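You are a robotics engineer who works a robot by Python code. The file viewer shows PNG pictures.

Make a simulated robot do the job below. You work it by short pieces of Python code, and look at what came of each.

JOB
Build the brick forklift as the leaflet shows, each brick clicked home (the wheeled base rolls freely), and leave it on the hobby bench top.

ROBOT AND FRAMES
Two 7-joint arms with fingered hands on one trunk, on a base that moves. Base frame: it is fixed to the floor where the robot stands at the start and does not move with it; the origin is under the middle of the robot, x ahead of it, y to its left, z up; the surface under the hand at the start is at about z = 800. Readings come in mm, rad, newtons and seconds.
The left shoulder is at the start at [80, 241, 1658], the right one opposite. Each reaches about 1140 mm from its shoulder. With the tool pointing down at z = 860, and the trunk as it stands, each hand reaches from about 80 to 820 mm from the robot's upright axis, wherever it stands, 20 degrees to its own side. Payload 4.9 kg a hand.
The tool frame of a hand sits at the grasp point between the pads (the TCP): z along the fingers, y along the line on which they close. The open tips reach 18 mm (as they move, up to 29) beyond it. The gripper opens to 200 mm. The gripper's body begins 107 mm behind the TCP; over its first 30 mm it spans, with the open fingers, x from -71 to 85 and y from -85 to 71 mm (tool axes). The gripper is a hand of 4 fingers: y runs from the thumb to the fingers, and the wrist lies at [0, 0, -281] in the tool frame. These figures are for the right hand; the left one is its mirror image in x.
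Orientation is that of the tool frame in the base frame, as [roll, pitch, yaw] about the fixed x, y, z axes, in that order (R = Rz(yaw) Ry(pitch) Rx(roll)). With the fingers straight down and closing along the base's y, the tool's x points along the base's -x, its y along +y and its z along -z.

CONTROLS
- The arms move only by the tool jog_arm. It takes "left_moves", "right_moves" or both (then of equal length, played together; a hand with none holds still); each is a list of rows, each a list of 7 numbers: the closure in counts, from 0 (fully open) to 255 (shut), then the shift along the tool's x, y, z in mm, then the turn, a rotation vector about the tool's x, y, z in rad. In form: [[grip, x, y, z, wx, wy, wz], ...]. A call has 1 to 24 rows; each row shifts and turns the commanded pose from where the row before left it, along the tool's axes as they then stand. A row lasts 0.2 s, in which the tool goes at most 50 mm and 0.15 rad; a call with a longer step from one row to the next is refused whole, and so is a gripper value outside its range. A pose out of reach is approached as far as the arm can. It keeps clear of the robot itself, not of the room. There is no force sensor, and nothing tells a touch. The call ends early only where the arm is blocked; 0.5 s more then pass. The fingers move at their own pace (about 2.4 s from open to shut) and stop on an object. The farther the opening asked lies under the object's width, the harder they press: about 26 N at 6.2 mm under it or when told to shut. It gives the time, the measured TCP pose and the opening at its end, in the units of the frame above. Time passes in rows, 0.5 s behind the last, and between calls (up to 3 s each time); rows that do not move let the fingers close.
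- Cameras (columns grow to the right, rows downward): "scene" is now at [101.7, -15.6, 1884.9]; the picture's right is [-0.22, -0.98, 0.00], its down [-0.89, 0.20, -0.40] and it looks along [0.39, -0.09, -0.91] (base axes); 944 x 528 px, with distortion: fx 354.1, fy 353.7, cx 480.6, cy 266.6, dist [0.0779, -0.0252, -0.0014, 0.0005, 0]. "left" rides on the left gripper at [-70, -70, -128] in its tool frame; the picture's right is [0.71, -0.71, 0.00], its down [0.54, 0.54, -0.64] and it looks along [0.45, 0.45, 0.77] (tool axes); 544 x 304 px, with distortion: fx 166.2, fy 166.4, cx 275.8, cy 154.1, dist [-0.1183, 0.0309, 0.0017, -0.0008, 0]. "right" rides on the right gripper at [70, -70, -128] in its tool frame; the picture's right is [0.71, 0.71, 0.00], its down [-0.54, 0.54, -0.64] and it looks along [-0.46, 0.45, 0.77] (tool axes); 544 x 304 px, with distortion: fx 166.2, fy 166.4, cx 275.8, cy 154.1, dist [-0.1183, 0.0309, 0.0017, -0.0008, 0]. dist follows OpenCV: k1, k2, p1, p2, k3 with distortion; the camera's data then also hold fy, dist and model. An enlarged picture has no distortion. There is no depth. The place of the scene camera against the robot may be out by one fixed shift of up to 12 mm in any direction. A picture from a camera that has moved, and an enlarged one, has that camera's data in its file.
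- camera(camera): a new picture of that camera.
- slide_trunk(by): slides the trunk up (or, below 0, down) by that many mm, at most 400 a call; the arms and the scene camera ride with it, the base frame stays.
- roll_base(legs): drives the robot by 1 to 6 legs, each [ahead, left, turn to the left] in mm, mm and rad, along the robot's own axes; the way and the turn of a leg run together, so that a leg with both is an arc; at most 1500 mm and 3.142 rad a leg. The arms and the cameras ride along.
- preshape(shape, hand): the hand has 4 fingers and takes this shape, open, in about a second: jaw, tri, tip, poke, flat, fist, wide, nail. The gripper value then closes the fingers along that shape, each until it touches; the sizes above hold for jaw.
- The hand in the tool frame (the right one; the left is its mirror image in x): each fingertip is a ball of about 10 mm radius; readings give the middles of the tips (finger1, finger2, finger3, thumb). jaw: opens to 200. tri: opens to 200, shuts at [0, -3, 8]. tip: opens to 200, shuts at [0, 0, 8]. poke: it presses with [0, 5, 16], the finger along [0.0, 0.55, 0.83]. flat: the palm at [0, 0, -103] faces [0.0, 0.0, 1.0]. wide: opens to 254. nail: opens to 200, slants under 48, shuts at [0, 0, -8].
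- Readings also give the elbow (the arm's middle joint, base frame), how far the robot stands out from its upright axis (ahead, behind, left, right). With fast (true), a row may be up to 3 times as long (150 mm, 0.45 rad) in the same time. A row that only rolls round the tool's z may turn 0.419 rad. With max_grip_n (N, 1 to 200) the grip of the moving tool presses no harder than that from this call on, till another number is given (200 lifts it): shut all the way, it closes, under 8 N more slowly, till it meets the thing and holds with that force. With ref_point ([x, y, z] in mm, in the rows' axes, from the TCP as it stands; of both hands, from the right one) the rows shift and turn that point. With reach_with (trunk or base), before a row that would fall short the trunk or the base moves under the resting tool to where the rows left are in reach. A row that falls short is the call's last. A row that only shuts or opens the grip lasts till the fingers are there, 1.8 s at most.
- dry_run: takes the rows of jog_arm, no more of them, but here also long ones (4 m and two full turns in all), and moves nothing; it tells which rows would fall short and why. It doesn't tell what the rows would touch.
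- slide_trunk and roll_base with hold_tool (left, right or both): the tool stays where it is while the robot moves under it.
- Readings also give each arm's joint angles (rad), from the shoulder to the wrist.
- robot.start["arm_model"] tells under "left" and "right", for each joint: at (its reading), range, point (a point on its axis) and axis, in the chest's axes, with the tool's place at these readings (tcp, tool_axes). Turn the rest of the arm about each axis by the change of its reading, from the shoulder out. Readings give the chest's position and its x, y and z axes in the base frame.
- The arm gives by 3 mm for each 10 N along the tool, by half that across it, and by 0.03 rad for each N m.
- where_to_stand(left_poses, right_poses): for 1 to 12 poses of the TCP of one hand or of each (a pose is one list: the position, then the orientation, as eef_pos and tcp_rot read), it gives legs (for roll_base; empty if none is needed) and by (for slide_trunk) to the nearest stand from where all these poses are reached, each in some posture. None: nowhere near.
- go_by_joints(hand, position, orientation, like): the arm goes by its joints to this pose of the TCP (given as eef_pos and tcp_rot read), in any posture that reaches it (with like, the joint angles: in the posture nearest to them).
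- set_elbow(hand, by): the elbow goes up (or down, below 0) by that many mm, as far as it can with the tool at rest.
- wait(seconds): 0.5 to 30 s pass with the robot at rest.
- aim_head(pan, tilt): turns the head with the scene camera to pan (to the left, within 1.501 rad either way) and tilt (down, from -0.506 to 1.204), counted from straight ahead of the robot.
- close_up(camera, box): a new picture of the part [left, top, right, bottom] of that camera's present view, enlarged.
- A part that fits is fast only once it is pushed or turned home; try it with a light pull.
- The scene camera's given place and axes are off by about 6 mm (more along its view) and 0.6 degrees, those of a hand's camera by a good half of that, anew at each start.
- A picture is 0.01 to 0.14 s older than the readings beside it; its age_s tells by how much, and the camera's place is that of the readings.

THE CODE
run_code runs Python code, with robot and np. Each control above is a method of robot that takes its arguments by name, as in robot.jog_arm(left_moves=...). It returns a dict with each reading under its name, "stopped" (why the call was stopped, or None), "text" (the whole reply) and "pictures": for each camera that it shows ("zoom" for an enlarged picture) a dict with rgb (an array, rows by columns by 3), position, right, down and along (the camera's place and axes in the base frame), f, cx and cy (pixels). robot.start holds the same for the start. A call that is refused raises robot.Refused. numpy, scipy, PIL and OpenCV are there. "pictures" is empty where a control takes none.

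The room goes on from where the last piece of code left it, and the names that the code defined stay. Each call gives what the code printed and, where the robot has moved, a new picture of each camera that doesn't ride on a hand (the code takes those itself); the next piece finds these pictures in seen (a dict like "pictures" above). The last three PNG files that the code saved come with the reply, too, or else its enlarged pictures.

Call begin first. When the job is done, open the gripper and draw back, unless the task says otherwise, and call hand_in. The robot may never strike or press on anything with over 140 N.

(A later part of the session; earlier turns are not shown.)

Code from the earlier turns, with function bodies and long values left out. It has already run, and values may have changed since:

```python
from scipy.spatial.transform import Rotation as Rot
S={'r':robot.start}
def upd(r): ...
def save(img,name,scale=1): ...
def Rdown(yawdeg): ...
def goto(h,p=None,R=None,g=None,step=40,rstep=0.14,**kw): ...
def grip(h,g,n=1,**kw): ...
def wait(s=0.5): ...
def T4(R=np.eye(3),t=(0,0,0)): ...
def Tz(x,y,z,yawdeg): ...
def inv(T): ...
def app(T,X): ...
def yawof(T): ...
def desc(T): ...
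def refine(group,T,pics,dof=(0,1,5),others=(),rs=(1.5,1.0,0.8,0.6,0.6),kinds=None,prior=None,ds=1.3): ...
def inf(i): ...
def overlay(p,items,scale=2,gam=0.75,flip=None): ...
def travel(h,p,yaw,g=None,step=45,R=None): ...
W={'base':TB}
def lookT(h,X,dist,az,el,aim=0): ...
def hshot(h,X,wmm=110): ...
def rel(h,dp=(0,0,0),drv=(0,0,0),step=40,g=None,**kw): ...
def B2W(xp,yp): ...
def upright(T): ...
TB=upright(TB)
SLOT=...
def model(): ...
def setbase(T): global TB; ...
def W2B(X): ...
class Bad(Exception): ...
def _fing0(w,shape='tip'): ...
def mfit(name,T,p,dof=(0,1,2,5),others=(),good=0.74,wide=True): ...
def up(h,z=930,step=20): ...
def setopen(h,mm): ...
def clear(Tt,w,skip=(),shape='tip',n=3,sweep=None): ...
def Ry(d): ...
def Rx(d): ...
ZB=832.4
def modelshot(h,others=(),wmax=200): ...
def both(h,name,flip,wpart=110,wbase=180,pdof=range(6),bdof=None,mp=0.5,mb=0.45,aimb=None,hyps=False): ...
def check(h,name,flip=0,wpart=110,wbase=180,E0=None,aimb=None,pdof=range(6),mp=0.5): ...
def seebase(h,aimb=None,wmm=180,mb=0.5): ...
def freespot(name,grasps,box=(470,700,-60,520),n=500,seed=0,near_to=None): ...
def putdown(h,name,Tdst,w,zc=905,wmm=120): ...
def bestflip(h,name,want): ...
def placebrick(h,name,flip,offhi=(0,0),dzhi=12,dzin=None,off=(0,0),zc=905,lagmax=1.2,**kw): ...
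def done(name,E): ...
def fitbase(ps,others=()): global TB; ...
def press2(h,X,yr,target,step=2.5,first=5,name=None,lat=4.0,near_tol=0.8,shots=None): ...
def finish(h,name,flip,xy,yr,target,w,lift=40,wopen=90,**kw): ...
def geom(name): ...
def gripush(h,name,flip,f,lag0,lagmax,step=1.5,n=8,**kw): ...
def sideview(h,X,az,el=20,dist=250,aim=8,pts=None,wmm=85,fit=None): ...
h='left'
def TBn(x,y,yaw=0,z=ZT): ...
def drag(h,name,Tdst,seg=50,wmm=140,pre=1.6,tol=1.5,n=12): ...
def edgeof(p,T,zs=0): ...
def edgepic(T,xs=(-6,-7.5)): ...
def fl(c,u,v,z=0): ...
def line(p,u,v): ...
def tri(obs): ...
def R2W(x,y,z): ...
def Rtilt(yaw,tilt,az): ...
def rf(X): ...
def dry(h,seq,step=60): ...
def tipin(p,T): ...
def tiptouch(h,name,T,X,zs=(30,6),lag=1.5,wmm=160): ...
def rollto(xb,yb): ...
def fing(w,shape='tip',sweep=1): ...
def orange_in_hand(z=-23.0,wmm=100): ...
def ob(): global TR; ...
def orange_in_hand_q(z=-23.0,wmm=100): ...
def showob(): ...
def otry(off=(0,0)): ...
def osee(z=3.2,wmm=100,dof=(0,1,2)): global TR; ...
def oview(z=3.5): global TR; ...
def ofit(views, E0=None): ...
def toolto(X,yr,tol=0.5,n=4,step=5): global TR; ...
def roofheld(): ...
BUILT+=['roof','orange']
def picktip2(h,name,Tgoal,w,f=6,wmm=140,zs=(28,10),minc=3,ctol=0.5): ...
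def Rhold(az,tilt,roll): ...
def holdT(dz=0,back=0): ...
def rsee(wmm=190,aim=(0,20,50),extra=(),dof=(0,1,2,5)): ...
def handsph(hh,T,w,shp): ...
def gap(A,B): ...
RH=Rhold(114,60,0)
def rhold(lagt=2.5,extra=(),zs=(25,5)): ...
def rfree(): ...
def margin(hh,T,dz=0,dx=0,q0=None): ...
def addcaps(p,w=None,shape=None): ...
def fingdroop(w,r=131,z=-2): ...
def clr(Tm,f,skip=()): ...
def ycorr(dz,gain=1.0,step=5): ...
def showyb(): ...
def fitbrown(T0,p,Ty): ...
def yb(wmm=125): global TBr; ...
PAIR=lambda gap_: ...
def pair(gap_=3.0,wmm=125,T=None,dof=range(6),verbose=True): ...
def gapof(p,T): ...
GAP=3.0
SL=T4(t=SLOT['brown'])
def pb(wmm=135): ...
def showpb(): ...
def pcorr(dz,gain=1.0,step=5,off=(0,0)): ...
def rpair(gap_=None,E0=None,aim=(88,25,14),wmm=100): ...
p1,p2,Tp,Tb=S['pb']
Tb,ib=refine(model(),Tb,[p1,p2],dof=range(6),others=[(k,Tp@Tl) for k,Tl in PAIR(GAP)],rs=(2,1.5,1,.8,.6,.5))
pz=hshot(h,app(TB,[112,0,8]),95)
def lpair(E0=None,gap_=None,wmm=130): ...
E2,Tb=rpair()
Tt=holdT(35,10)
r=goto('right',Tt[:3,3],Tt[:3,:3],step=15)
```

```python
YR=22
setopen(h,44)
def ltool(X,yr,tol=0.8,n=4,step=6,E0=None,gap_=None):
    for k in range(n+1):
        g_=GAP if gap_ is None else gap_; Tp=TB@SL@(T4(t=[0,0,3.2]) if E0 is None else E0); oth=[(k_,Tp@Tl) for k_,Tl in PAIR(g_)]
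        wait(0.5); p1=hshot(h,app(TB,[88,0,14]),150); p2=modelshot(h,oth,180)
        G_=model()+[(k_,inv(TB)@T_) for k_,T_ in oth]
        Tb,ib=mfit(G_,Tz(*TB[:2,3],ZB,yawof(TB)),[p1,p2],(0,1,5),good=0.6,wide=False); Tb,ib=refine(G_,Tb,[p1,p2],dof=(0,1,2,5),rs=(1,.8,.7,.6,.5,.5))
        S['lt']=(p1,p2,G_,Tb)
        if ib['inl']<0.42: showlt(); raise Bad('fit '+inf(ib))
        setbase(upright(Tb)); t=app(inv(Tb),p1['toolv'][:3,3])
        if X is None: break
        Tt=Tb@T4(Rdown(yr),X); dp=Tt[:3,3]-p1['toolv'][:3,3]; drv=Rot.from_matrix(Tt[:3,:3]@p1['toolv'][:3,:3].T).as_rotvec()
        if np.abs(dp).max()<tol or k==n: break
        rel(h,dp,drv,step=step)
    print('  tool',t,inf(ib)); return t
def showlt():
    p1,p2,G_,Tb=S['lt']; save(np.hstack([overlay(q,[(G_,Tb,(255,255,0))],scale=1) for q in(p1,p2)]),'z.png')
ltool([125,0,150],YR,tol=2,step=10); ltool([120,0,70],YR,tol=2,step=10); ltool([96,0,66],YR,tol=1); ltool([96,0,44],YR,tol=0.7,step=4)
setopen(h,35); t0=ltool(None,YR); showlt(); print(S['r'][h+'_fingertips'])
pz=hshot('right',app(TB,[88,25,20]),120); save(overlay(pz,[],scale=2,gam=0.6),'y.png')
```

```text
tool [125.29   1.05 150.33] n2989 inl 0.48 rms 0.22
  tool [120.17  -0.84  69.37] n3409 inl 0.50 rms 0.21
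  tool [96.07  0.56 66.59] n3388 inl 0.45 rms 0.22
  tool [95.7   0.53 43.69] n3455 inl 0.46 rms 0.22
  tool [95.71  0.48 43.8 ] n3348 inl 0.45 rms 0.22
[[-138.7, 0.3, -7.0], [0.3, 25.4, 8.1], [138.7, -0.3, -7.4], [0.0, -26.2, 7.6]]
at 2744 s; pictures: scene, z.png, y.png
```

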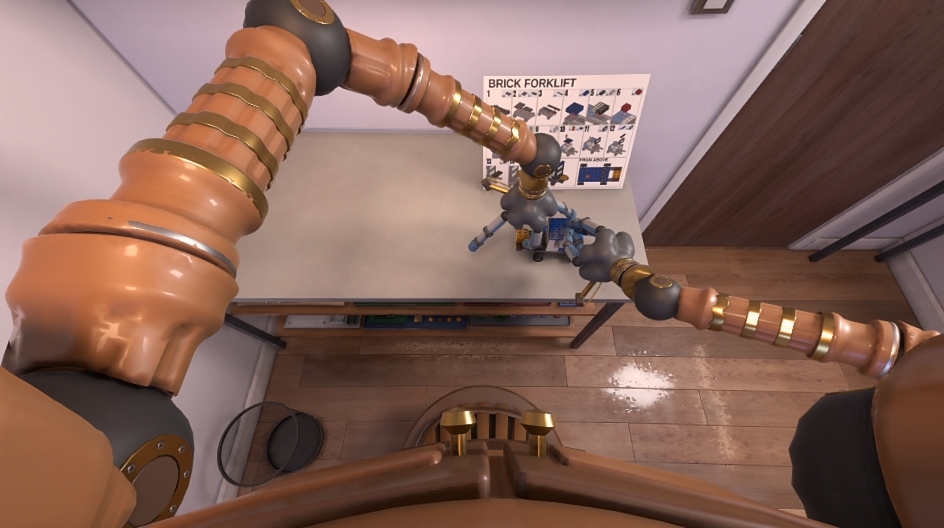

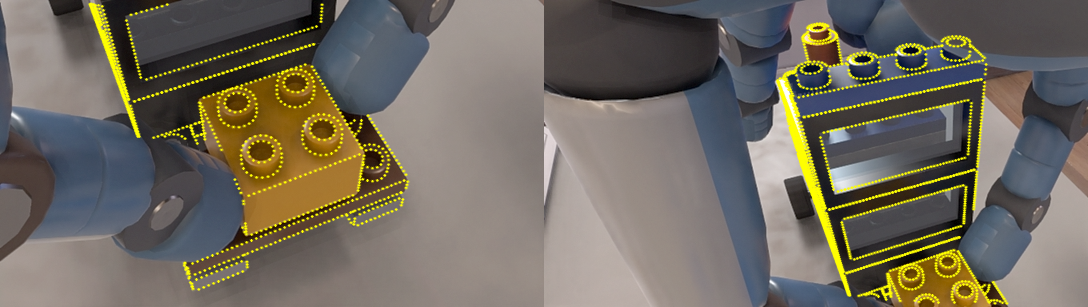

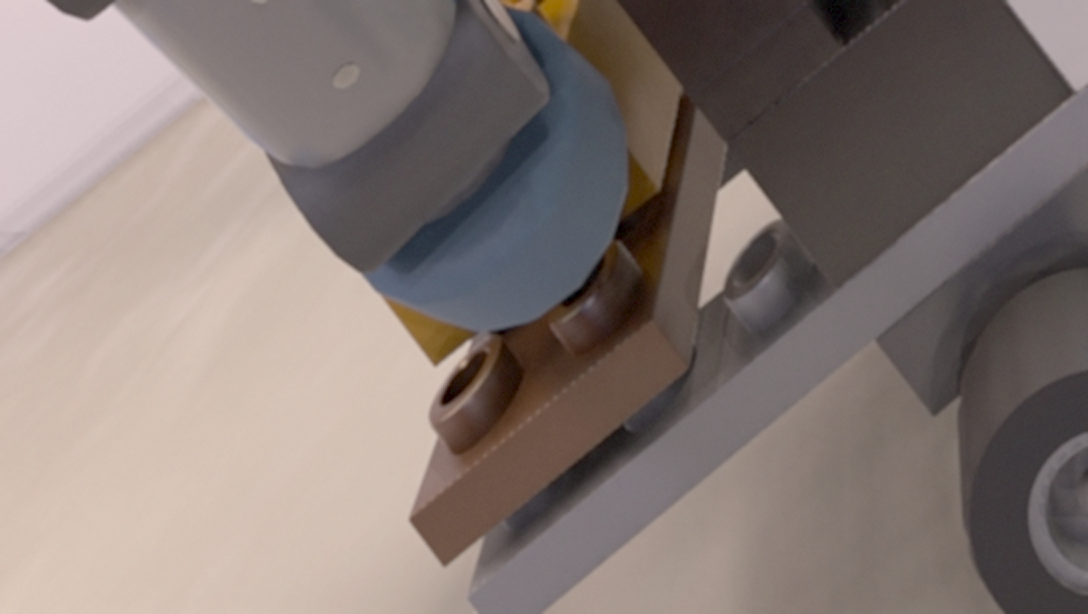

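```python
def lz(zp,gap_):
    Tp=TB@SL@T4(t=[0,0,zp]); oth=[(k_,Tp@Tl) for k_,Tl in PAIR(gap_)]
    p1=hshot(h,app(TB,[88,0,14]),150); p2=modelshot(h,oth,180)
    Tb,ib=mfit(model(),TB,[p1,p2],(0,1,2,5),others=oth,good=0.4,wide=False); return app(inv(Tb),p1['toolv'][:3,3]),ib
def rgap(zs=np.arange(-0.5,4.1,0.5),wmm=100):
    """pallet gap and load gap from the right camera"""
    pa=hshot('right',app(TB,[20,25,40]),200); pz=hshot('right',app(TB,[84,25,14]),wmm); Tp=TB@SL@T4(t=[0,0,2]); oth=[(k,Tp@Tl) for k,Tl in PAIR(2)]
    Tb,ib=mfit(model(),S.get('Tr',TB),[pa,pz],(0,1,2,5),others=oth,good=0.5,wide=False); Tb,ib=refine(model(),Tb,[pa,pz],dof=range(6),others=oth,rs=(1.5,1,.8,.6,.5,.5)); S['Tr']=Tb
    o2=[(k,Tb@Tl) for k,Tl in model()]; best=[]
    for z in (0,1.1,2.2,3.3):
        T1,i=refine('brown',Tb@SL@T4(t=[0,0,z]),pz,dof=(2,),others=o2+[('yellow',Tb@SL@T4(t=[0,0,z+8.4]))],rs=(.8,.6,.5)); best.append((i['inl'],(inv(Tb@SL)@T1)[2,3]))
    S['rg']=(pz,Tb); return max(best),Tb,ib
S.pop('Tr',None); t0,ib=lz(3.2,GAP); cum=0; zp=3.2; lag=0
for k in range(9):
    s=5.5 if k==0 else 1.6; rel(h,[0,0,-s],step=1.6); cum+=s; wait(0.5); t,ib=lz(zp,GAP); lag=t[2]-t0[2]+cum
    (q,zp),Tb,ib2=rgap(); print(t,'lag %.1f'%lag,'%.2f'%ib['inl'],'| gap %.2f (%.2f)'%(zp,q),desc(Tb),'%.2f'%ib2['inl'],S['r'][h+'_fingertips'][1::2],S['r'][h+'_eef_pos'][2])
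    if lag>6.8 or t[2]<32: break
S['llag']=lag; save(overlay(S['rg'][0],[],scale=2,gam=0.6),'y.png'); pz=hshot(h,app(TB,[112,0,12]),100); save(overlay(pz,[],scale=2,gam=0.6),'z.png')
```

```text
[95.23  2.9  38.86] lag 0.5 0.44 | gap 3.33 (0.85) [489.10 -323.13 832.21] yaw 74.70 tilt(0.04 -0.34) 0.53 [[0.0, 27.0, 7.9], [0.0, -26.2, 7.6]] 872.2
[96.19 -0.02 38.65] lag 1.9 0.40 | gap 3.00 (0.81) [489.11 -323.29 832.27] yaw 74.72 tilt(0.05 -0.34) 0.53 [[0.0, 27.0, 7.9], [0.0, -26.2, 7.6]] 870.6
[96.3   0.08 38.28] lag 3.1 0.40 | gap 2.79 (0.82) [489.04 -323.41 832.30] yaw 74.73 tilt(0.07 -0.32) 0.53 [[0.0, 27.0, 7.9], [0.0, -26.2, 7.6]] 870.2
[96.2   0.14 37.49] lag 3.9 0.41 | gap 2.05 (0.76) [489.04 -323.52 832.28] yaw 74.75 tilt(0.08 -0.32) 0.53 [[0.0, 27.0, 7.9], [0.0, -26.2, 7.6]] 870.2
[96.28  0.16 35.53] lag 3.6 0.43 | gap -0.16 (0.68) [489.12 -323.37 832.27] yaw 74.76 tilt(0.08 -0.34) 0.53 [[0.0, 27.0, 7.9], [0.0, -26.2, 7.6]] 867.5
[96.33  0.12 35.48] lag 5.1 0.43 | gap -0.14 (0.75) [489.02 -323.54 832.28] yaw 74.74 tilt(0.10 -0.33) 0.52 [[0.0, 27.0, 7.9], [0.0, -26.2, 7.6]] 867.4
[96.41 -0.08 35.25] lag 6.5 0.43 | gap -0.16 (0.78) [489.07 -323.41 832.26] yaw 74.74 tilt(0.08 -0.33) 0.53 [[0.0, 27.0, 7.9], [0.0, -26.2, 7.6]] 867.2
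[96.39 -0.26 35.06] lag 7.9 0.43 | gap -0.15 (0.83) [488.97 -323.92 832.21] yaw 74.63 tilt(0.07 -0.32) 0.53 [[0.0, 27.0, 7.9], [0.0, -26.2, 7.6]] 868.5
at 2754 s; pictures: scene, y.png, z.png
```

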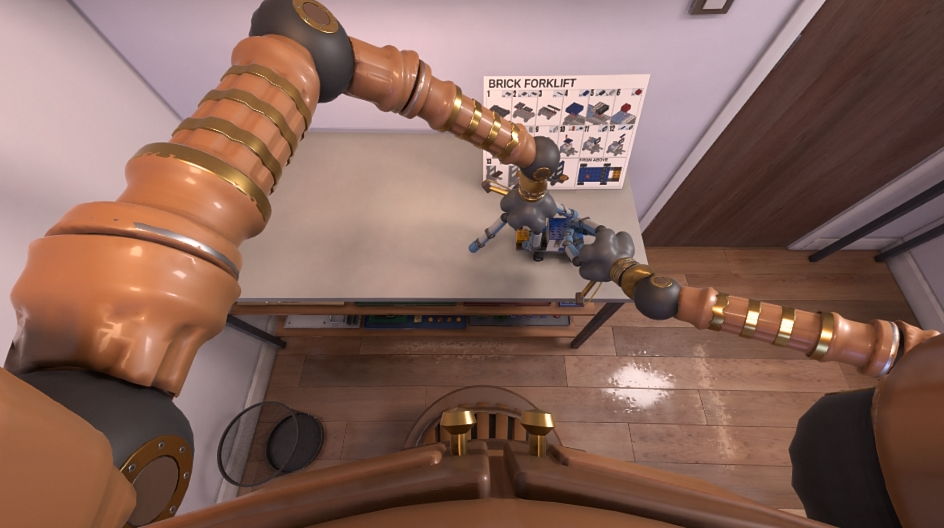

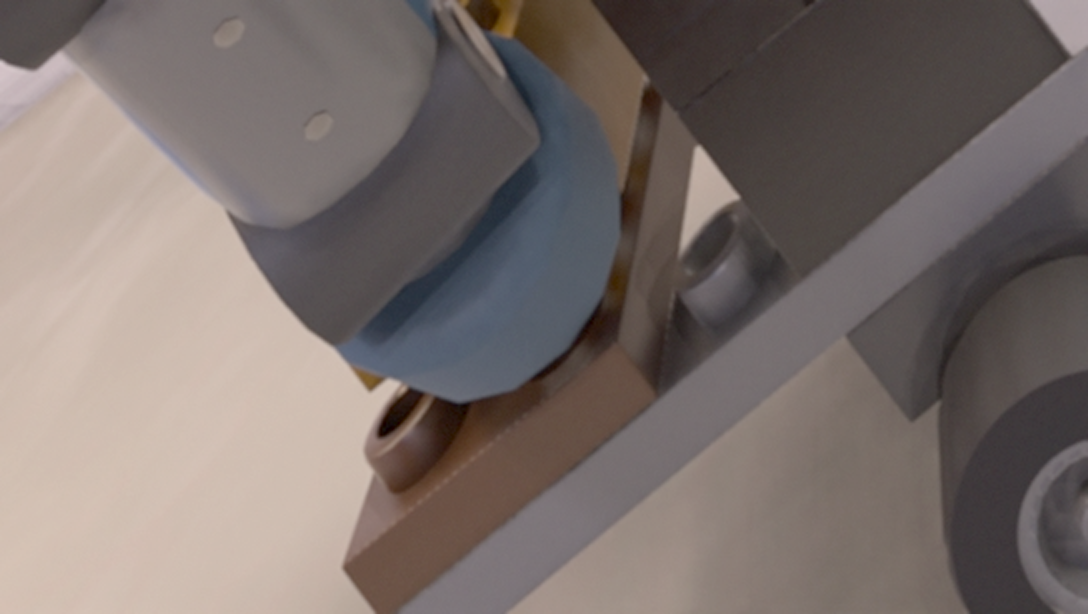

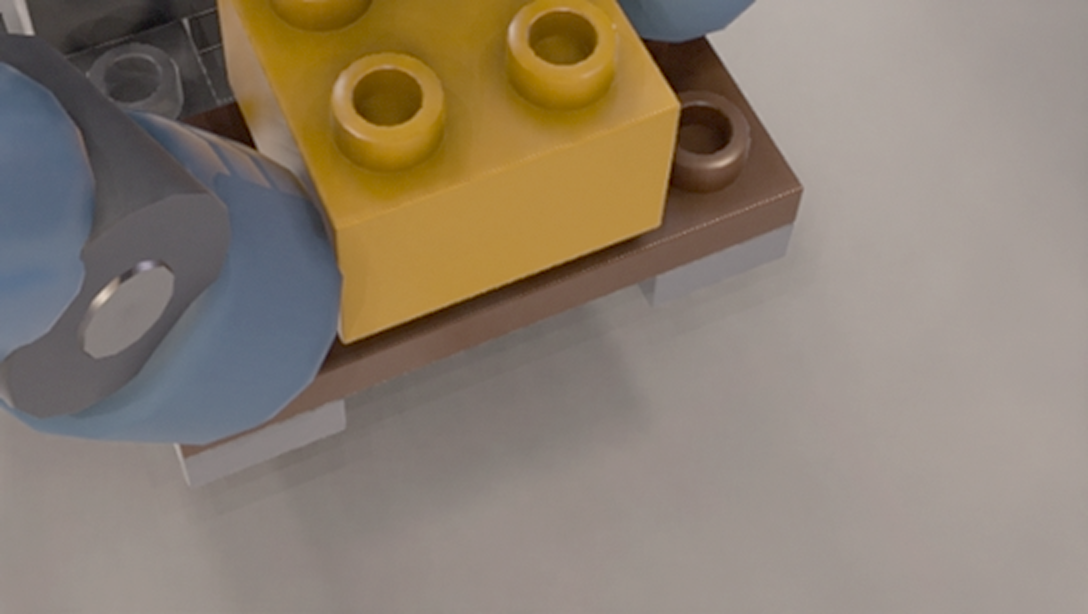

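```python
rel(h,[0,0,S['llag']+1],step=2); setopen(h,46); rel(h,[0,0,32],step=6); rel(h,TB[:3,:3]@np.array([25,0,5.]),step=8)
BUILT.append('brown'); setbase(TB); name='yellow'
grip(h,255,2,max_grip_n=200); wait(1.5); wait(1); ft=S['r'][h+'_fingertips']; print(ft)
r_=abs(ft[0][0]); f=fingdroop(0,r_,ft[0][2])
for sk in (22,24,26): print(sk,[clr(T4(Rdown(sk),[96,0,z]),f)[0] for z in (54,62)])
```

```text
[[-114.9, 0.2, 6.2], [0.1, 7.2, 6.5], [116.4, 0.2, 7.6], [-0.3, -6.6, 6.9]]
22 [[(-2.8, 'roof'), (-2.8, 'wwinB')], [(-2.7, 'roof'), (-0.2, 'wwinB')]]
24 [[(0.8, 'roof'), (0.8, 'wwinB')], [(0.8, 'roof'), (2.8, 'wwinB')]]
26 [[(3.0, 'blue14'), (3.2, 'bwin2')], [(3.2, 'blue14'), (3.3, 'bwin2')]]
at 2765 s; pictures: scene
```

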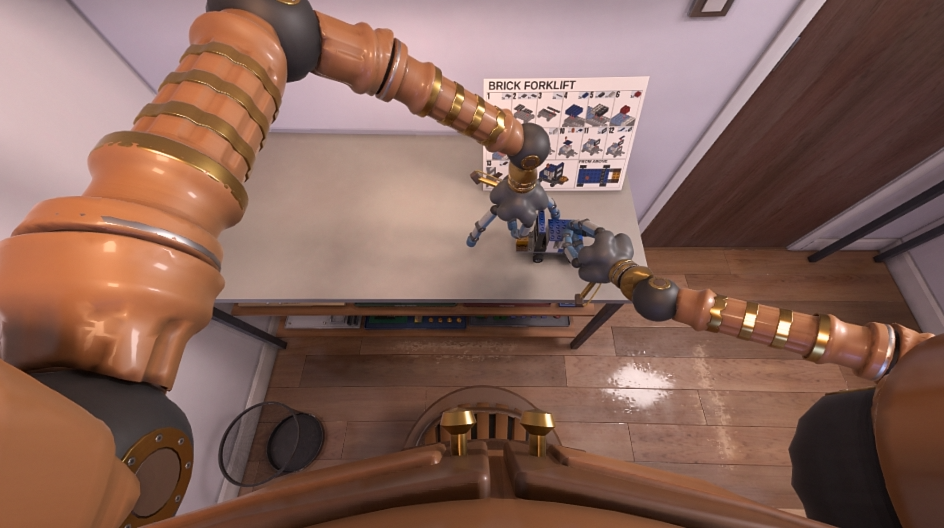

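```python
setopen(h,12); setopen(h,4); print(S['r'][h+'_fingertips']); YR=24
print([clr(T4(Rdown(YR),[96,0,z]),_fing0(4,'tip'))[0] for z in (54,62,75)])
def lt2(X=None,tol=0.8,n=4,step=6,zy=3.0):
    for k in range(n+1):
        wait(0.5); G_=model()+[('yellow',T4(t=np.array(SLOT['yellow'])+[0,0,zy]))]; oth=[('yellow',TB@G_[-1][1])]
        p1=hshot(h,app(TB,[88,0,14]),150); p2=modelshot(h,oth,180)
        Tb,ib=mfit(model(),Tz(*TB[:2,3],ZB,yawof(TB)),[p1,p2],(0,1,5),others=oth,good=0.42,wide=False); Tb,ib=refine(model(),Tb,[p1,p2],dof=(0,1,2,5),others=oth,rs=(1,.8,.7,.6,.5,.5)); S['lt']=(p1,p2,G_,Tb)
        if ib['inl']<0.36: showlt(); raise Bad('fit '+inf(ib))
        setbase(upright(Tb)); t=app(inv(Tb),p1['toolv'][:3,3])
        if X is None: break
        Tt=Tb@T4(Rdown(YR),X); dp=Tt[:3,3]-p1['toolv'][:3,3]; drv=Rot.from_matrix(Tt[:3,:3]@p1['toolv'][:3,:3].T).as_rotvec()
        if np.abs(dp).max()<tol or k==n: break
        rel(h,dp,drv,step=step)
    return t,ib
print(lt2([115,0,70],tol=2)[0]); t0,ib=lt2([96,0,62],tol=0.7,step=4); print(t0,inf(ib)); cum=0
def rbase():
    pa=hshot('right',app(TB,[20,25,40]),200); pz=hshot('right',app(TB,[84,25,18]),100); oth=[('yellow',TB@T4(t=np.array(SLOT['yellow'])+[0,0,1.5]))]
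    Tb,ib=refine(model(),S['Tr'],[pa,pz],dof=range(6),others=oth,rs=(2,1.5,1,.8,.6,.5,.5)); S['Tr']=Tb; S['rg']=(pz,Tb); return Tb,ib
for k in range(9):
    s=5.0 if k==0 else 1.6; rel(h,[0,0,-s],step=1.6); cum+=s; t,ib=lt2(zy=1.5); lag=t[2]-t0[2]+cum; Tb,ib2=rbase()
    print(t,'lag %.1f'%lag,'%.2f'%ib['inl'],desc(Tb),'%.2f'%ib2['inl'],S['r'][h+'_fingertips'][1::2])
    if lag>6.3 or t[2]<51: break
S['llag']=lag; save(overlay(S['rg'][0],[],scale=2,gam=0.6),'y.png'); pz=hshot(h,app(TB,[112,0,16]),100); save(overlay(pz,[],scale=2,gam=0.6),'z.png')
```

```text
[[-138.9, 0.3, -7.1], [-0.2, 10.3, 7.8], [146.7, 0.0, -13.1], [0.3, -12.4, 8.6]]
[[(5.3, 'bwin2'), (5.6, 'blue14')], [(5.3, 'blue14'), (5.3, 'bwin2')], [(5.7, 'blue14'), (5.7, 'bwin2')]]
[114.77   0.84  69.81]
Traceback (most recent call last):
  File "code225", line 15, in <module>
    print(lt2([115,0,70],tol=2)[0]); t0,ib=lt2([96,0,62],tol=0.7,step=4); print(t0,inf(ib)); cum=0
                                           ~~~^^^^^^^^^^^^^^^^^^^^^^^^^^
  File "code225", line 8, in lt2
    if ib['inl']<0.36: showlt(); raise Bad('fit '+inf(ib))
                                 ^^^^^^^^^^^^^^^^^^^^^^^^^
Bad: fit n1651 inl 0.35 rms 0.24
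at 2773 s; pictures: scene, z.png
```

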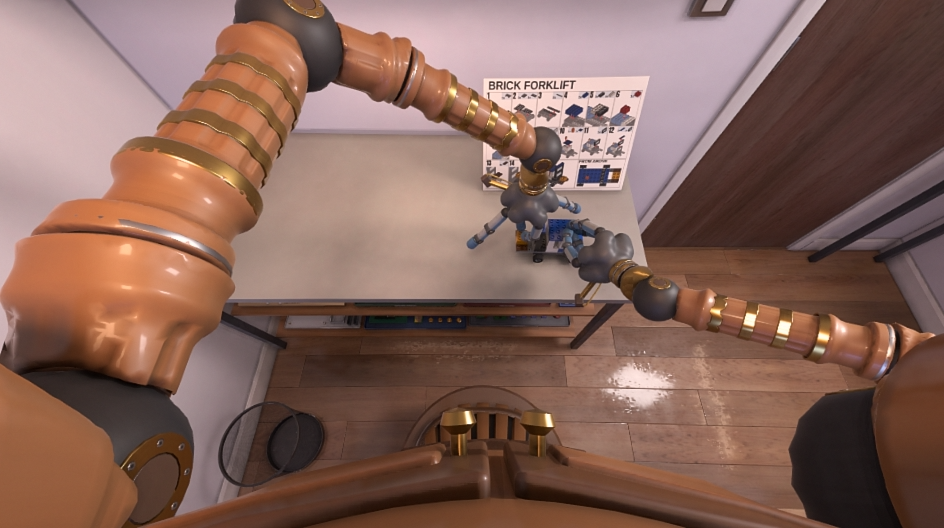

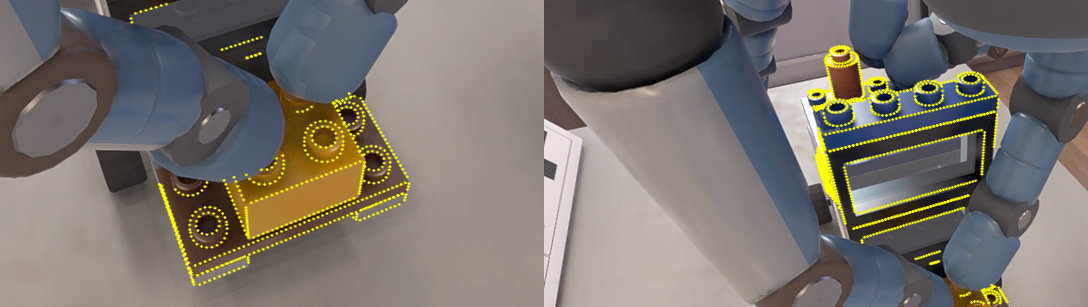

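```python
def lt2(X=None,tol=0.8,n=4,step=6,zy=3.0):
    G_=[(k,T4(t=SLOT[k])) for k in ('brown','greyL','greyR','blue14')]
    for k in range(n+1):
        wait(0.5); oth=[('yellow',TB@T4(t=np.array(SLOT['yellow'])+[0,0,zy]))]+[(k_,TB@T4(t=SLOT[k_])) for k_ in('blackB','bwin1','bwin2')]
        p1=hshot(h,app(TB,[98,0,14]),125); p2=hshot(h,app(TB,[56,0,108]),100)
        Tb,ib=mfit(G_,TB,[p1,p2],(0,1,2,5),others=oth,good=0.65,wide=False); S['lt']=(p1,p2,G_,Tb)
        if ib['inl']<0.5: showlt(); raise Bad('fit '+inf(ib))
        setbase(upright(Tb)); t=app(inv(Tb),p1['toolv'][:3,3])
        if X is None: break
        Tt=Tb@T4(Rdown(YR),X); dp=Tt[:3,3]-p1['toolv'][:3,3]; drv=Rot.from_matrix(Tt[:3,:3]@p1['toolv'][:3,:3].T).as_rotvec()
        if np.abs(dp).max()<tol or k==n: break
        rel(h,dp,drv,step=step)
    return t,ib
t0,ib=lt2([96,0,62],tol=0.7,step=4); print(t0,inf(ib)); cum=0
def rbase():
    pa=hshot('right',app(TB,[20,25,40]),200); pz=hshot('right',app(TB,[84,25,18]),100); oth=[('yellow',TB@T4(t=np.array(SLOT['yellow'])+[0,0,1.5]))]
    Tb,ib=refine(model(),S['Tr'],[pa,pz],dof=range(6),others=oth,rs=(2,1.5,1,.8,.6,.5,.5)); S['Tr']=Tb; S['rg']=(pz,Tb); return Tb,ib
for k in range(9):
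    s=5.0 if k==0 else 1.6; rel(h,[0,0,-s],step=1.6); cum+=s; t,ib=lt2(zy=1.5); lag=t[2]-t0[2]+cum; Tb,ib2=rbase()
    print(t,'lag %.1f'%lag,'%.2f'%ib['inl'],desc(Tb),'%.2f'%ib2['inl'],S['r'][h+'_fingertips'][1::2])
    if lag>6.3 or t[2]<51: break
S['llag']=lag; save(overlay(S['rg'][0],[],scale=2,gam=0.6),'y.png'); pz=hshot(h,app(TB,[112,0,16]),100); save(overlay(pz,[],scale=2,gam=0.6),'z.png')
```

```text
Traceback (most recent call last):
  File "code226", line 14, in <module>
    t0,ib=lt2([96,0,62],tol=0.7,step=4); print(t0,inf(ib)); cum=0
          ~~~^^^^^^^^^^^^^^^^^^^^^^^^^^
  File "code226", line 7, in lt2
    if ib['inl']<0.5: showlt(); raise Bad('fit '+inf(ib))
                                ^^^^^^^^^^^^^^^^^^^^^^^^^
Bad: fit n679 inl 0.48 rms 0.16
at 2774 s; pictures: scene, z.png
```

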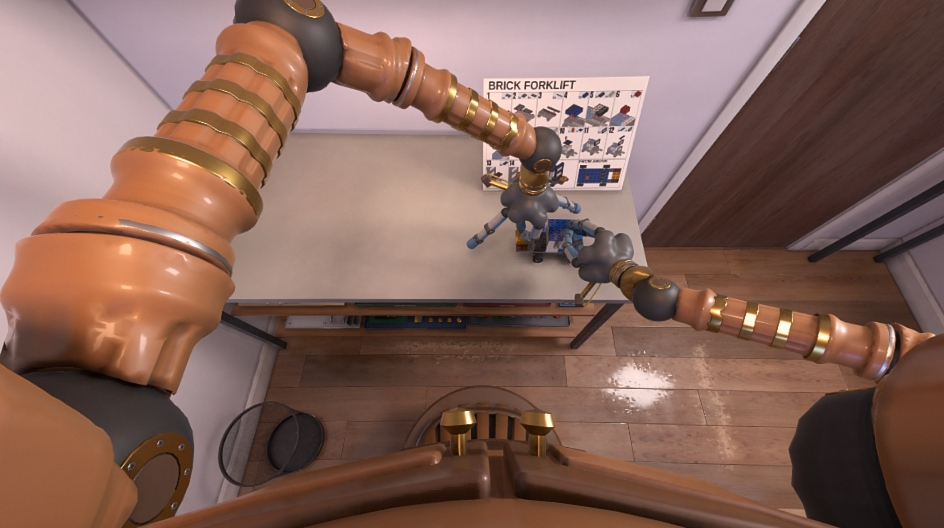

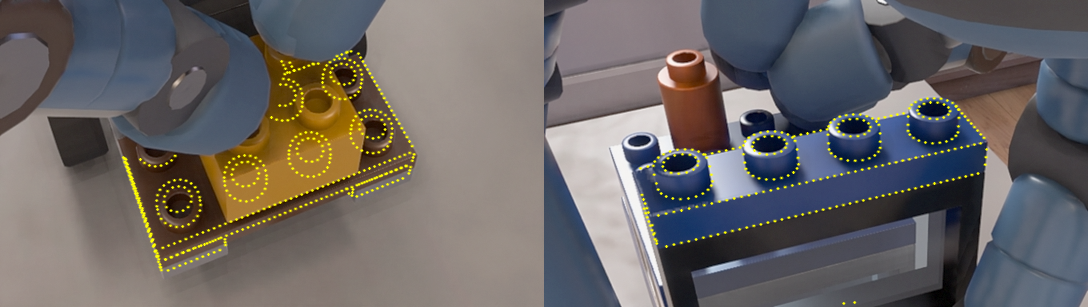

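```python
p1,p2,G_,Tb=S['lt']; oth=[('yellow',TB@T4(t=np.array(SLOT['yellow'])+[0,0,3]))]+[(k_,TB@T4(t=SLOT[k_])) for k_ in('blackB','bwin1','bwin2')]
T6,i6=refine(G_,Tb,[p1,p2],dof=range(6),others=oth,rs=(2.5,2,1.5,1,.8,.6,.5)); print('6dof',desc(T6),inf(i6))
def lt2(X=None,tol=0.8,n=4,step=6,zy=3.0):
    G_=[(k,T4(t=SLOT[k])) for k in ('brown','greyL','greyR')]
    for k in range(n+1):
        wait(0.5); oth=[('yellow',TB@T4(t=np.array(SLOT['yellow'])+[0,0,zy]))]+[(k_,TB@T4(t=SLOT[k_])) for k_ in('blackB','bwin1','bwin2')]
        p1=hshot(h,app(TB,[98,0,14]),125)
        Tb,ib=mfit(G_,TB,p1,(0,1,2,5),others=oth,good=0.65,wide=False); S['lt']=(p1,p1,G_,Tb)
        if ib['inl']<0.5: showlt(); raise Bad('fit '+inf(ib))
        setbase(upright(Tb)); t=app(inv(Tb),p1['toolv'][:3,3])
        if X is None: break
        Tt=Tb@T4(Rdown(YR),X); dp=Tt[:3,3]-p1['toolv'][:3,3]; drv=Rot.from_matrix(Tt[:3,:3]@p1['toolv'][:3,:3].T).as_rotvec()
        if np.abs(dp).max()<tol or k==n: break
        rel(h,dp,drv,step=step)
    return t,ib
t0,ib=lt2([96,0,62],tol=0.8,step=4); print(t0,inf(ib)); cum=0
def rbase():
    pa=hshot('right',app(TB,[20,25,40]),200); pz=hshot('right',app(TB,[84,25,18]),100); oth=[('yellow',TB@T4(t=np.array(SLOT['yellow'])+[0,0,1.5]))]
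    Tb,ib=refine(model(),S['Tr'],[pa,pz],dof=range(6),others=oth,rs=(2,1.5,1,.8,.6,.5,.5)); S['Tr']=Tb; S['rg']=(pz,Tb); return Tb,ib
for k in range(9):
    s=5.0 if k==0 else 1.6; rel(h,[0,0,-s],step=1.6); cum+=s; t,ib=lt2(zy=1.5); lag=t[2]-t0[2]+cum; Tb,ib2=rbase()
    print(t,'lag %.1f'%lag,'%.2f'%ib['inl'],desc(Tb),'%.2f'%ib2['inl'],S['r'][h+'_fingertips'][1::2])
    if lag>6.3 or t[2]<51: break
S['llag']=lag; save(overlay(S['rg'][0],[],scale=2,gam=0.6),'y.png'); pz=hshot(h,app(TB,[112,0,16]),100); save(overlay(pz,[],scale=2,gam=0.6),'z.png')
```

```text
6dof [484.68 -323.25 832.21] yaw 73.95 tilt(0.15 0.15) n676 inl 0.48 rms 0.16
[96.05  0.64 62.36] n383 inl 0.86 rms 0.10
[95.94 -0.32 58.94] lag 1.6 0.89 [489.23 -323.58 832.28] yaw 74.67 tilt(0.01 -0.34) 0.55 [[-0.4, 11.4, 8.1], [-0.4, -11.3, 8.3]]
[95.59 -0.55 58.4 ] lag 2.6 0.86 [489.25 -323.57 832.19] yaw 74.68 tilt(0.00 -0.34) 0.56 [[-0.2, 11.2, 7.2], [0.2, -10.7, 8.0]]
[95.61  0.08 58.46] lag 4.3 0.87 [489.24 -323.70 832.22] yaw 74.71 tilt(-0.01 -0.34) 0.56 [[0.7, 10.7, 7.9], [0.0, -12.4, 8.2]]
[95.08 -0.23 57.6 ] lag 5.0 0.87 [489.26 -323.72 832.24] yaw 74.71 tilt(-0.01 -0.33) 0.55 [[0.7, 11.1, 8.1], [0.0, -12.4, 8.2]]
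[95.18 -0.39 55.91] lag 5.0 0.87 [489.35 -323.23 832.22] yaw 74.70 tilt(0.02 -0.33) 0.57 [[0.2, 12.0, 8.2], [0.0, -12.4, 8.2]]
[95.08 -0.41 55.42] lag 6.1 0.87 [489.16 -323.51 832.25] yaw 74.67 tilt(0.03 -0.33) 0.56 [[0.2, 12.0, 8.2], [0.0, -12.4, 8.2]]
[95.08 -0.4  56.  ] lag 8.2 0.86 [488.14 -324.20 832.13] yaw 74.72 tilt(0.09 -0.22) 0.56 [[-0.2, 11.8, 8.6], [0.8, -10.1, 8.2]]
at 2789 s; pictures: scene, y.png, z.png
```

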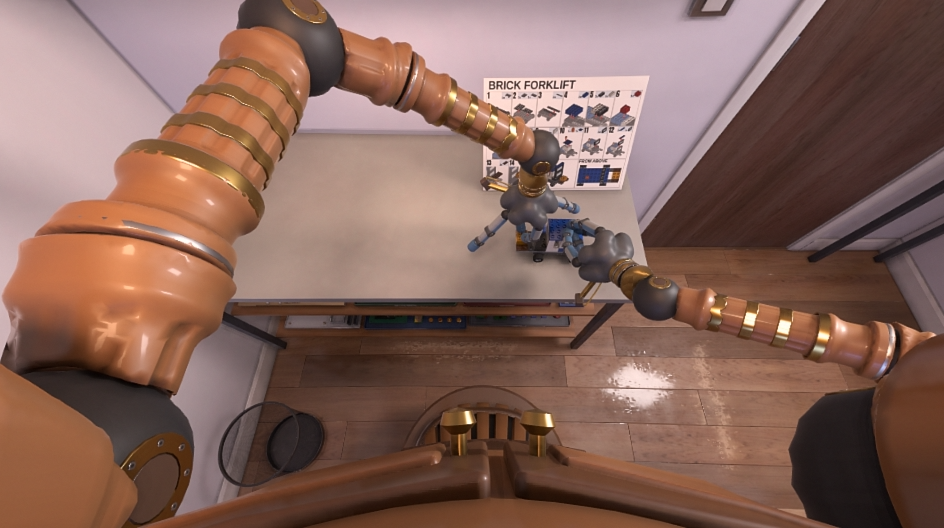

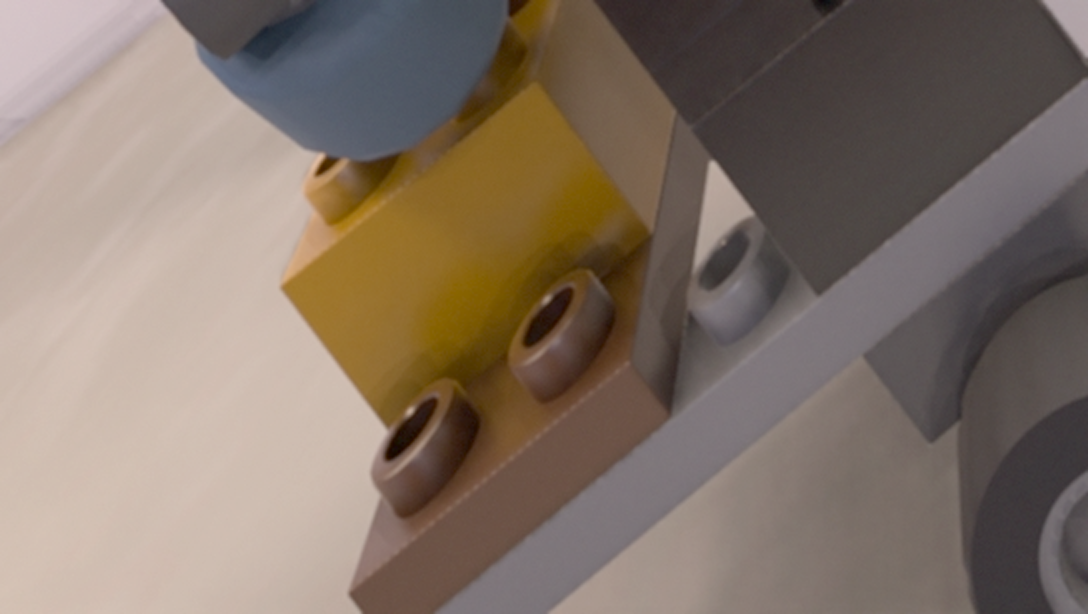

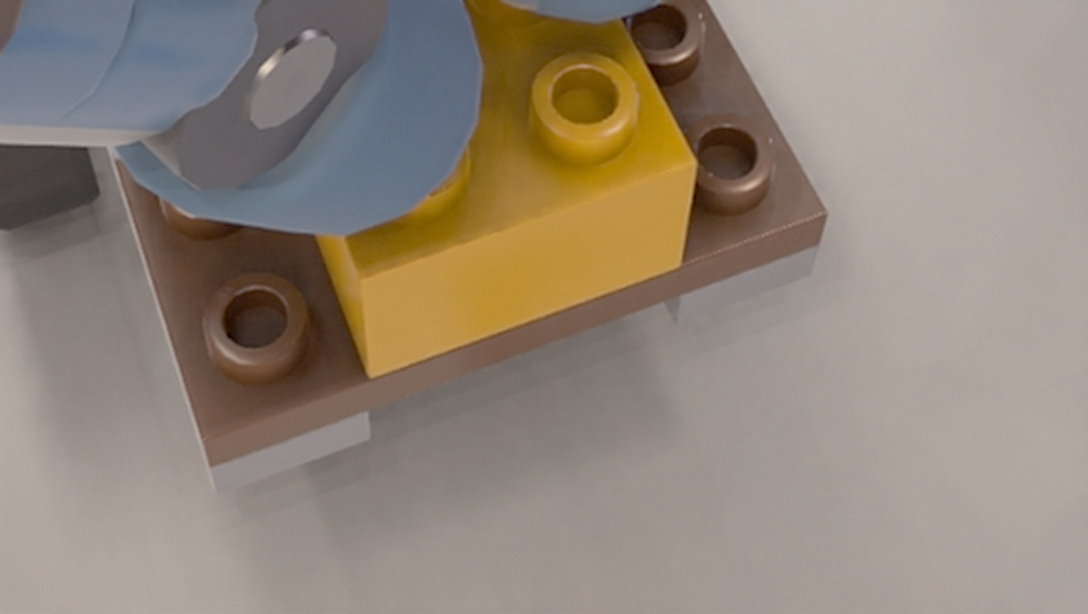

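```python
rel(h,[0,0,S['llag']+2],step=2); rel(h,[0,0,12],step=5); rel(h,TB[:3,:3]@np.array([30,0,5.]),step=8); up(h,1000,step=15)
BUILT.append('yellow'); setbase(TB)
X=B2W(520,80); travel(h,[X[0],X[1],1000],yawof(TB)+70)
rel('right',[0,0,S['rcum']+2],step=1.5); rel('right',TB[:3,:3]@(np.array([0,0,25.])-RH[:,2]*40),step=10)
t,Tb,ib,p=rsee(wmm=230,aim=(20,25,45)); print(desc(Tb),inf(ib))
X=B2W(330,-560); goto('right',[X[0],X[1],1060],Rdown(-55),step=25); X=B2W(230,-680); goto('right',[X[0],X[1],1060],Rdown(-55),step=25); print(S['r']['right_joint angles'])
ps=sideview(h,[25,32,45],yawof(TB)-90,el=16,dist=275,aim=10,pts=[[78,32,18],[15,32,18],[-35,32,18],[50,32,85],[-5,32,70]],wmm=85)
save(np.vstack([np.hstack([overlay(q,[],scale=1,gam=0.55) for q in ps[:3]]),np.hstack([overlay(q,[],scale=1,gam=0.55) for q in ps[3:]+[hshot(h,app(TB,[25,32,42]),290)]])]),'z.png')
pw=hshot(h,app(TB,[25,32,50]),230); Tb,ib=refine(model(),TB,[pw]+ps,dof=range(6),rs=(3,2.5,2,1.5,1,.8,.6,.5)); print(desc(Tb),inf(ib)); S['side']=([pw]+ps,Tb)
save(overlay(pw,[(model(),Tb,(255,255,0))],scale=3,gam=0.6),'y.png')
```

```text
[488.90 -325.01 832.11] yaw 74.58 tilt(0.00 0.00) n3688 inl 0.47 rms 0.23
[1.871, 2.073, -2.281, 2.128, 1.731, -0.735, -0.853]
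[(36.9, 'roof'), (37.2, 'wwinA')] 837.2194838150956
[486.37 -325.20 831.65] yaw 74.68 tilt(-0.08 -0.16) n13129 inl 0.61 rms 0.18
at 2816 s; pictures: scene, z.png, y.png
```

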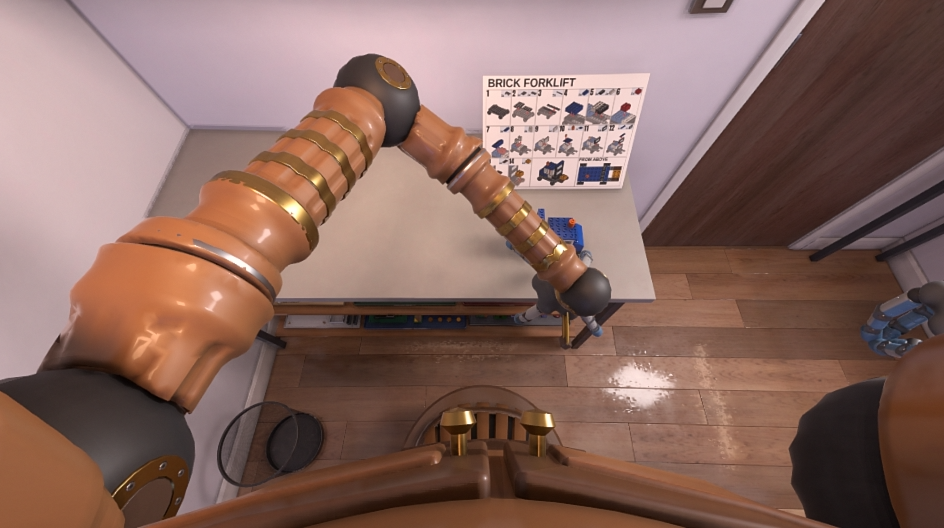

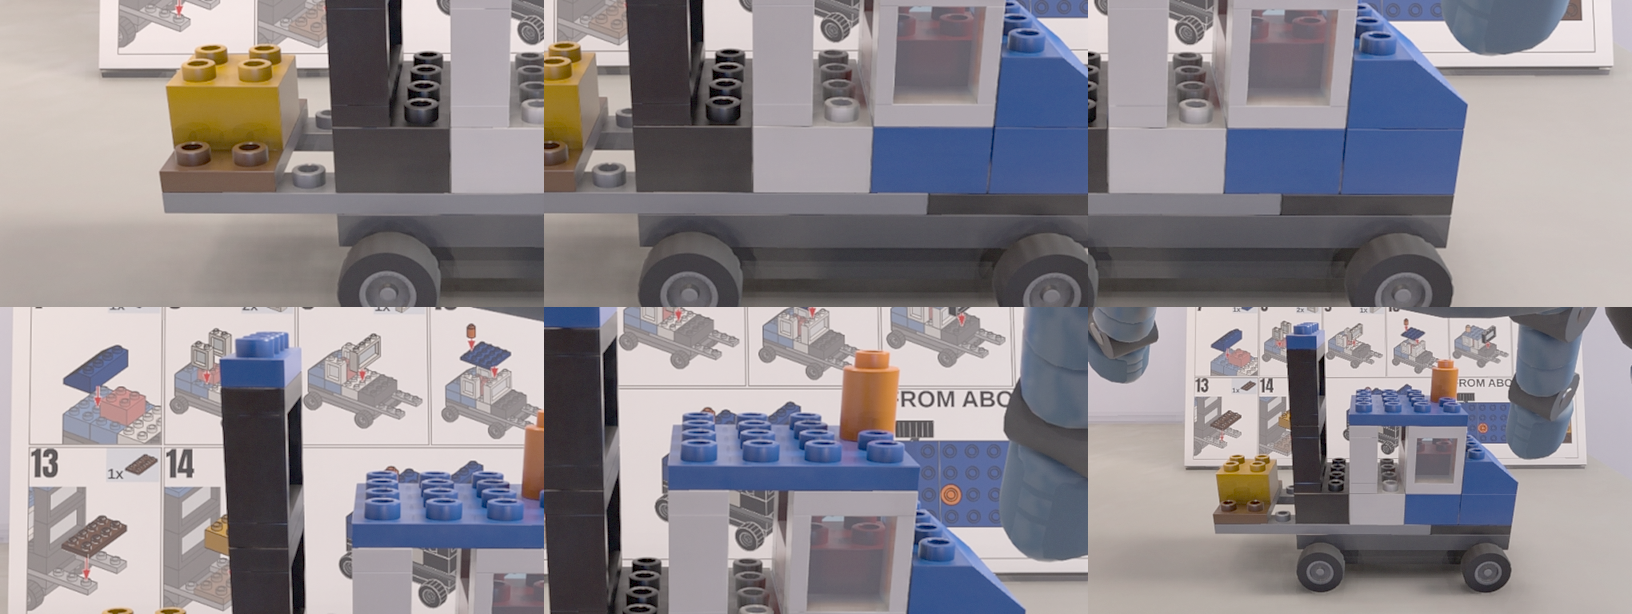

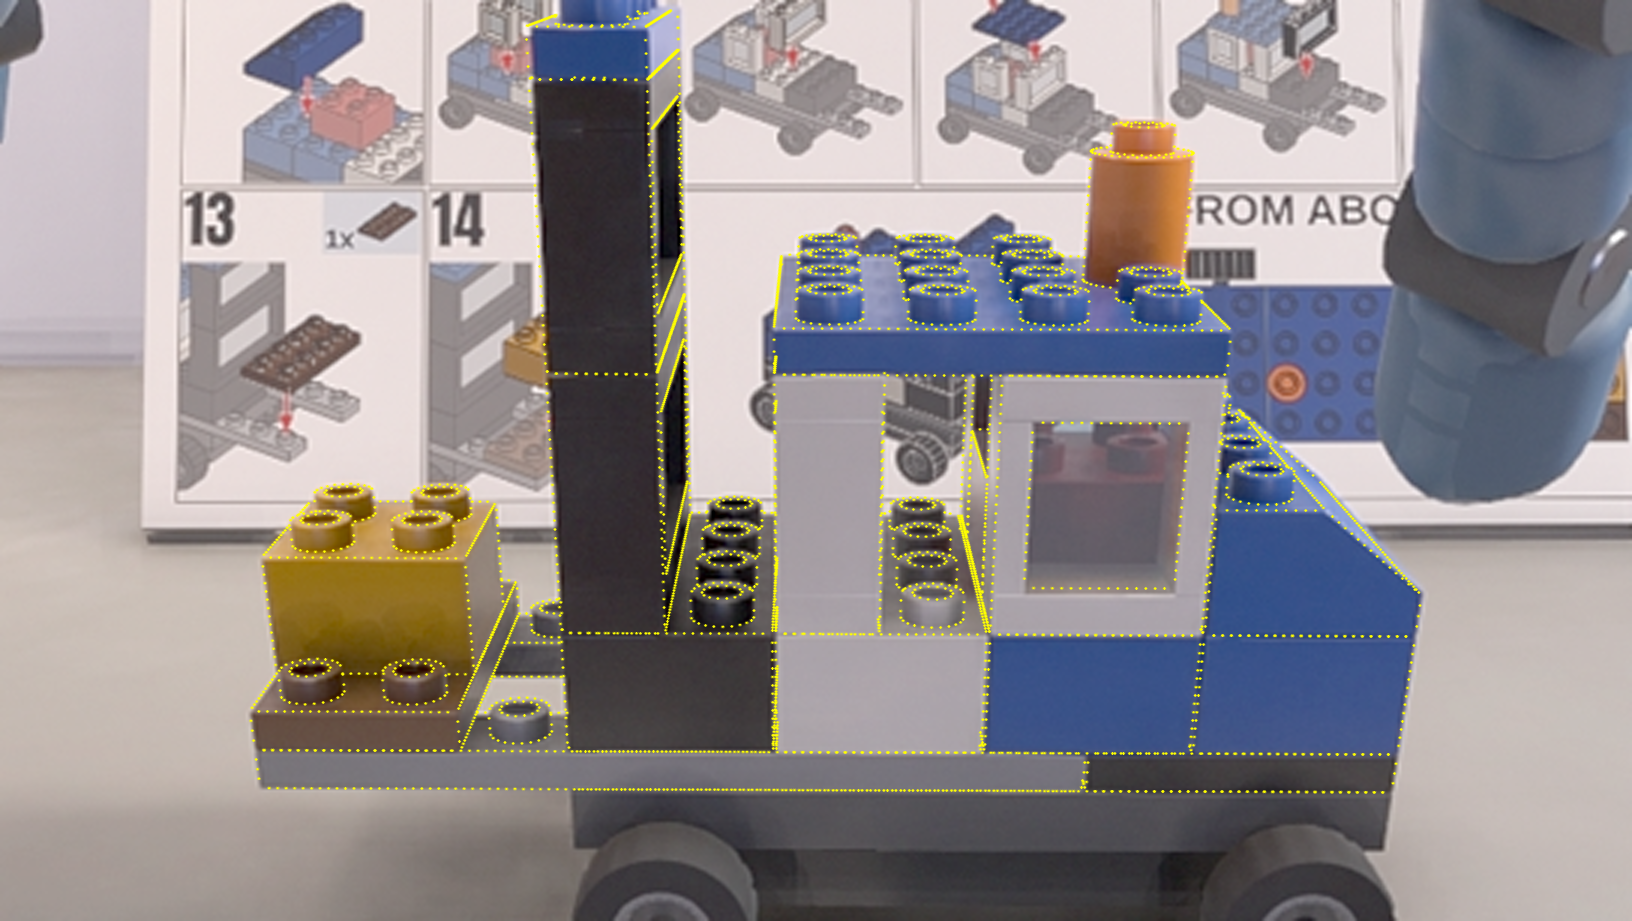

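```python
pics,Tb=S['side']
for k in BUILT:
    if k in('black24','red','wwinB','greyR'): continue
    oth=[(k2,Tb@Tl) for k2,Tl in model() if k2!=k]
    try:
        T1,i=refine(k,Tb@T4(t=SLOT[k]),pics,dof=(0,1,2),others=oth,rs=(.8,.6,.5,.5)); E=inv(Tb@T4(t=SLOT[k]))@T1; print(k,E[:3,3],inf(i))
    except Exception as e: print(k,e)
qs=[hshot(h,app(Tb,q),45) for q in ([56,32,27],[56,32,64],[56,32,103],[-40,32,26])]
save(np.vstack([np.hstack([overlay(q,[],scale=1,gam=0.45) for q in qs[:2]]),np.hstack([overlay(q,[],scale=1,gam=0.45) for q in qs[2:]])]),'z.png')
```

```text
black34 [0.29 0.98 0.42] n228 inl 0.86 rms 0.14
greyL [-0.05  0.52  0.18] n738 inl 0.74 rms 0.16
blue2 [-0.87 -2.44 -1.06] n140 inl 0.84 rms 0.10
blue1 [0.88 3.25 1.19] n417 inl 0.71 rms 0.15
whiteB [0.19 1.19 0.52] n1178 inl 0.70 rms 0.16
blackB [0.  0.4 0.3] n1064 inl 0.68 rms 0.17
slope [1.37 4.97 1.54] n917 inl 0.57 rms 0.20
wwinA [0.08 0.58 0.24] n751 inl 0.86 rms 0.12
wwin4 [0.08 4.27 1.16] n706 inl 0.84 rms 0.12
roof [ 0.01 -0.22  0.  ] n1857 inl 0.60 rms 0.18
orange [-0.6  -3.22 -0.34] n228 inl 0.63 rms 0.15
bwin1 [-0.08  0.26  0.13] n1125 inl 0.67 rms 0.16
bwin2 [-0.28  0.92  0.1 ] n924 inl 0.69 rms 0.16
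blue14 [-0.07 -3.14 -0.1 ] n498 inl 0.53 rms 0.15
brown [ 0.65 -2.79 -1.18] n497 inl 0.73 rms 0.15
yellow [ 0.35 -1.3  -0.53] n660 inl 0.65 rms 0.16
at 2816 s; pictures: z.png
```

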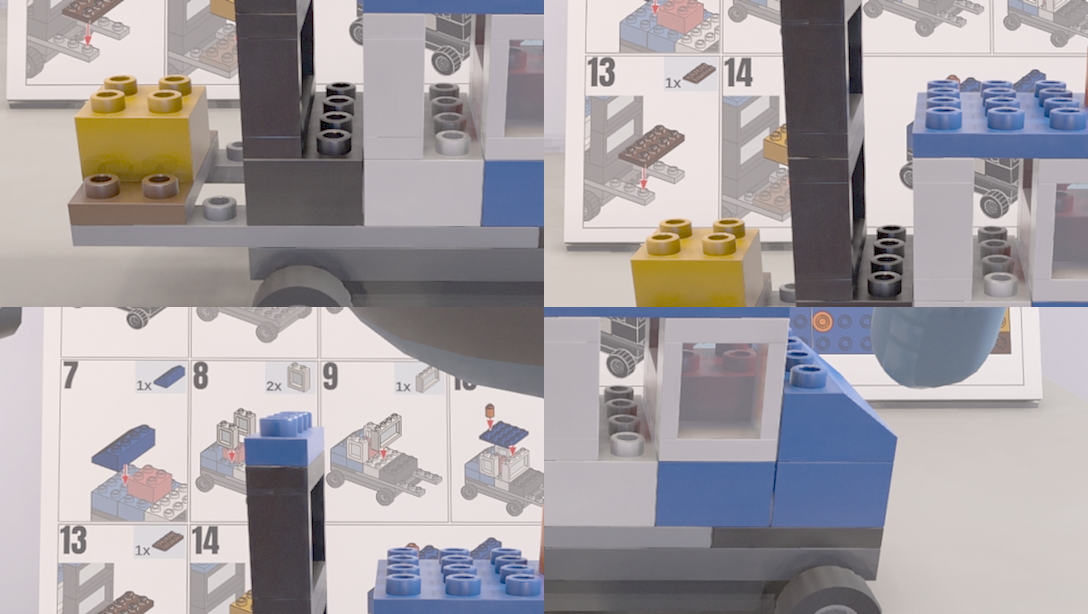

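```python
up(h,1010); X=B2W(520,150); travel(h,[X[0],X[1],1010],yawof(TB)+60); upd(robot.set_elbow(hand='left',by=40))
best=None
for daz in (150,155,160,165,170):
    Tl=lookT(h,app(TB,[60,-15,50]),270,yawof(TB)+daz,19,aim=14); c=clear(Tl,200,n=2); zmin=min(app(Tl,[c_ for c_,r in fing(200)])[:,2]); print(daz,c,zmin,W2B(Tl[:3,3]),W2B(app(Tl,[-70,-70,-128])))
```

```text
150 [(-12.0, 'leaflet'), (27.2, 'yellow')] 846.0767558048724 [631.51 -33.62 876.76] [698.84  80.33 969.85]
155 [(3.8, 'leaflet'), (27.6, 'yellow')] 846.0767558048724 [622.27 -28.38 876.76] [679.41  91.01 969.85]
160 [(24.3, 'leaflet'), (28.9, 'yellow')] 846.0767558048724 [612.61 -23.96 876.76] [659.13  99.95 969.85]
165 [(31.2, 'yellow'), (37.6, 'brown')] 846.0767558048724 [602.6  -20.4  876.76] [638.15 107.1  969.85]
170 [(34.2, 'yellow'), (38.4, 'brown')] 846.0767558048724 [592.32 -17.72 876.76] [616.62 112.39 969.85]
at 2821 s; pictures: scene
```

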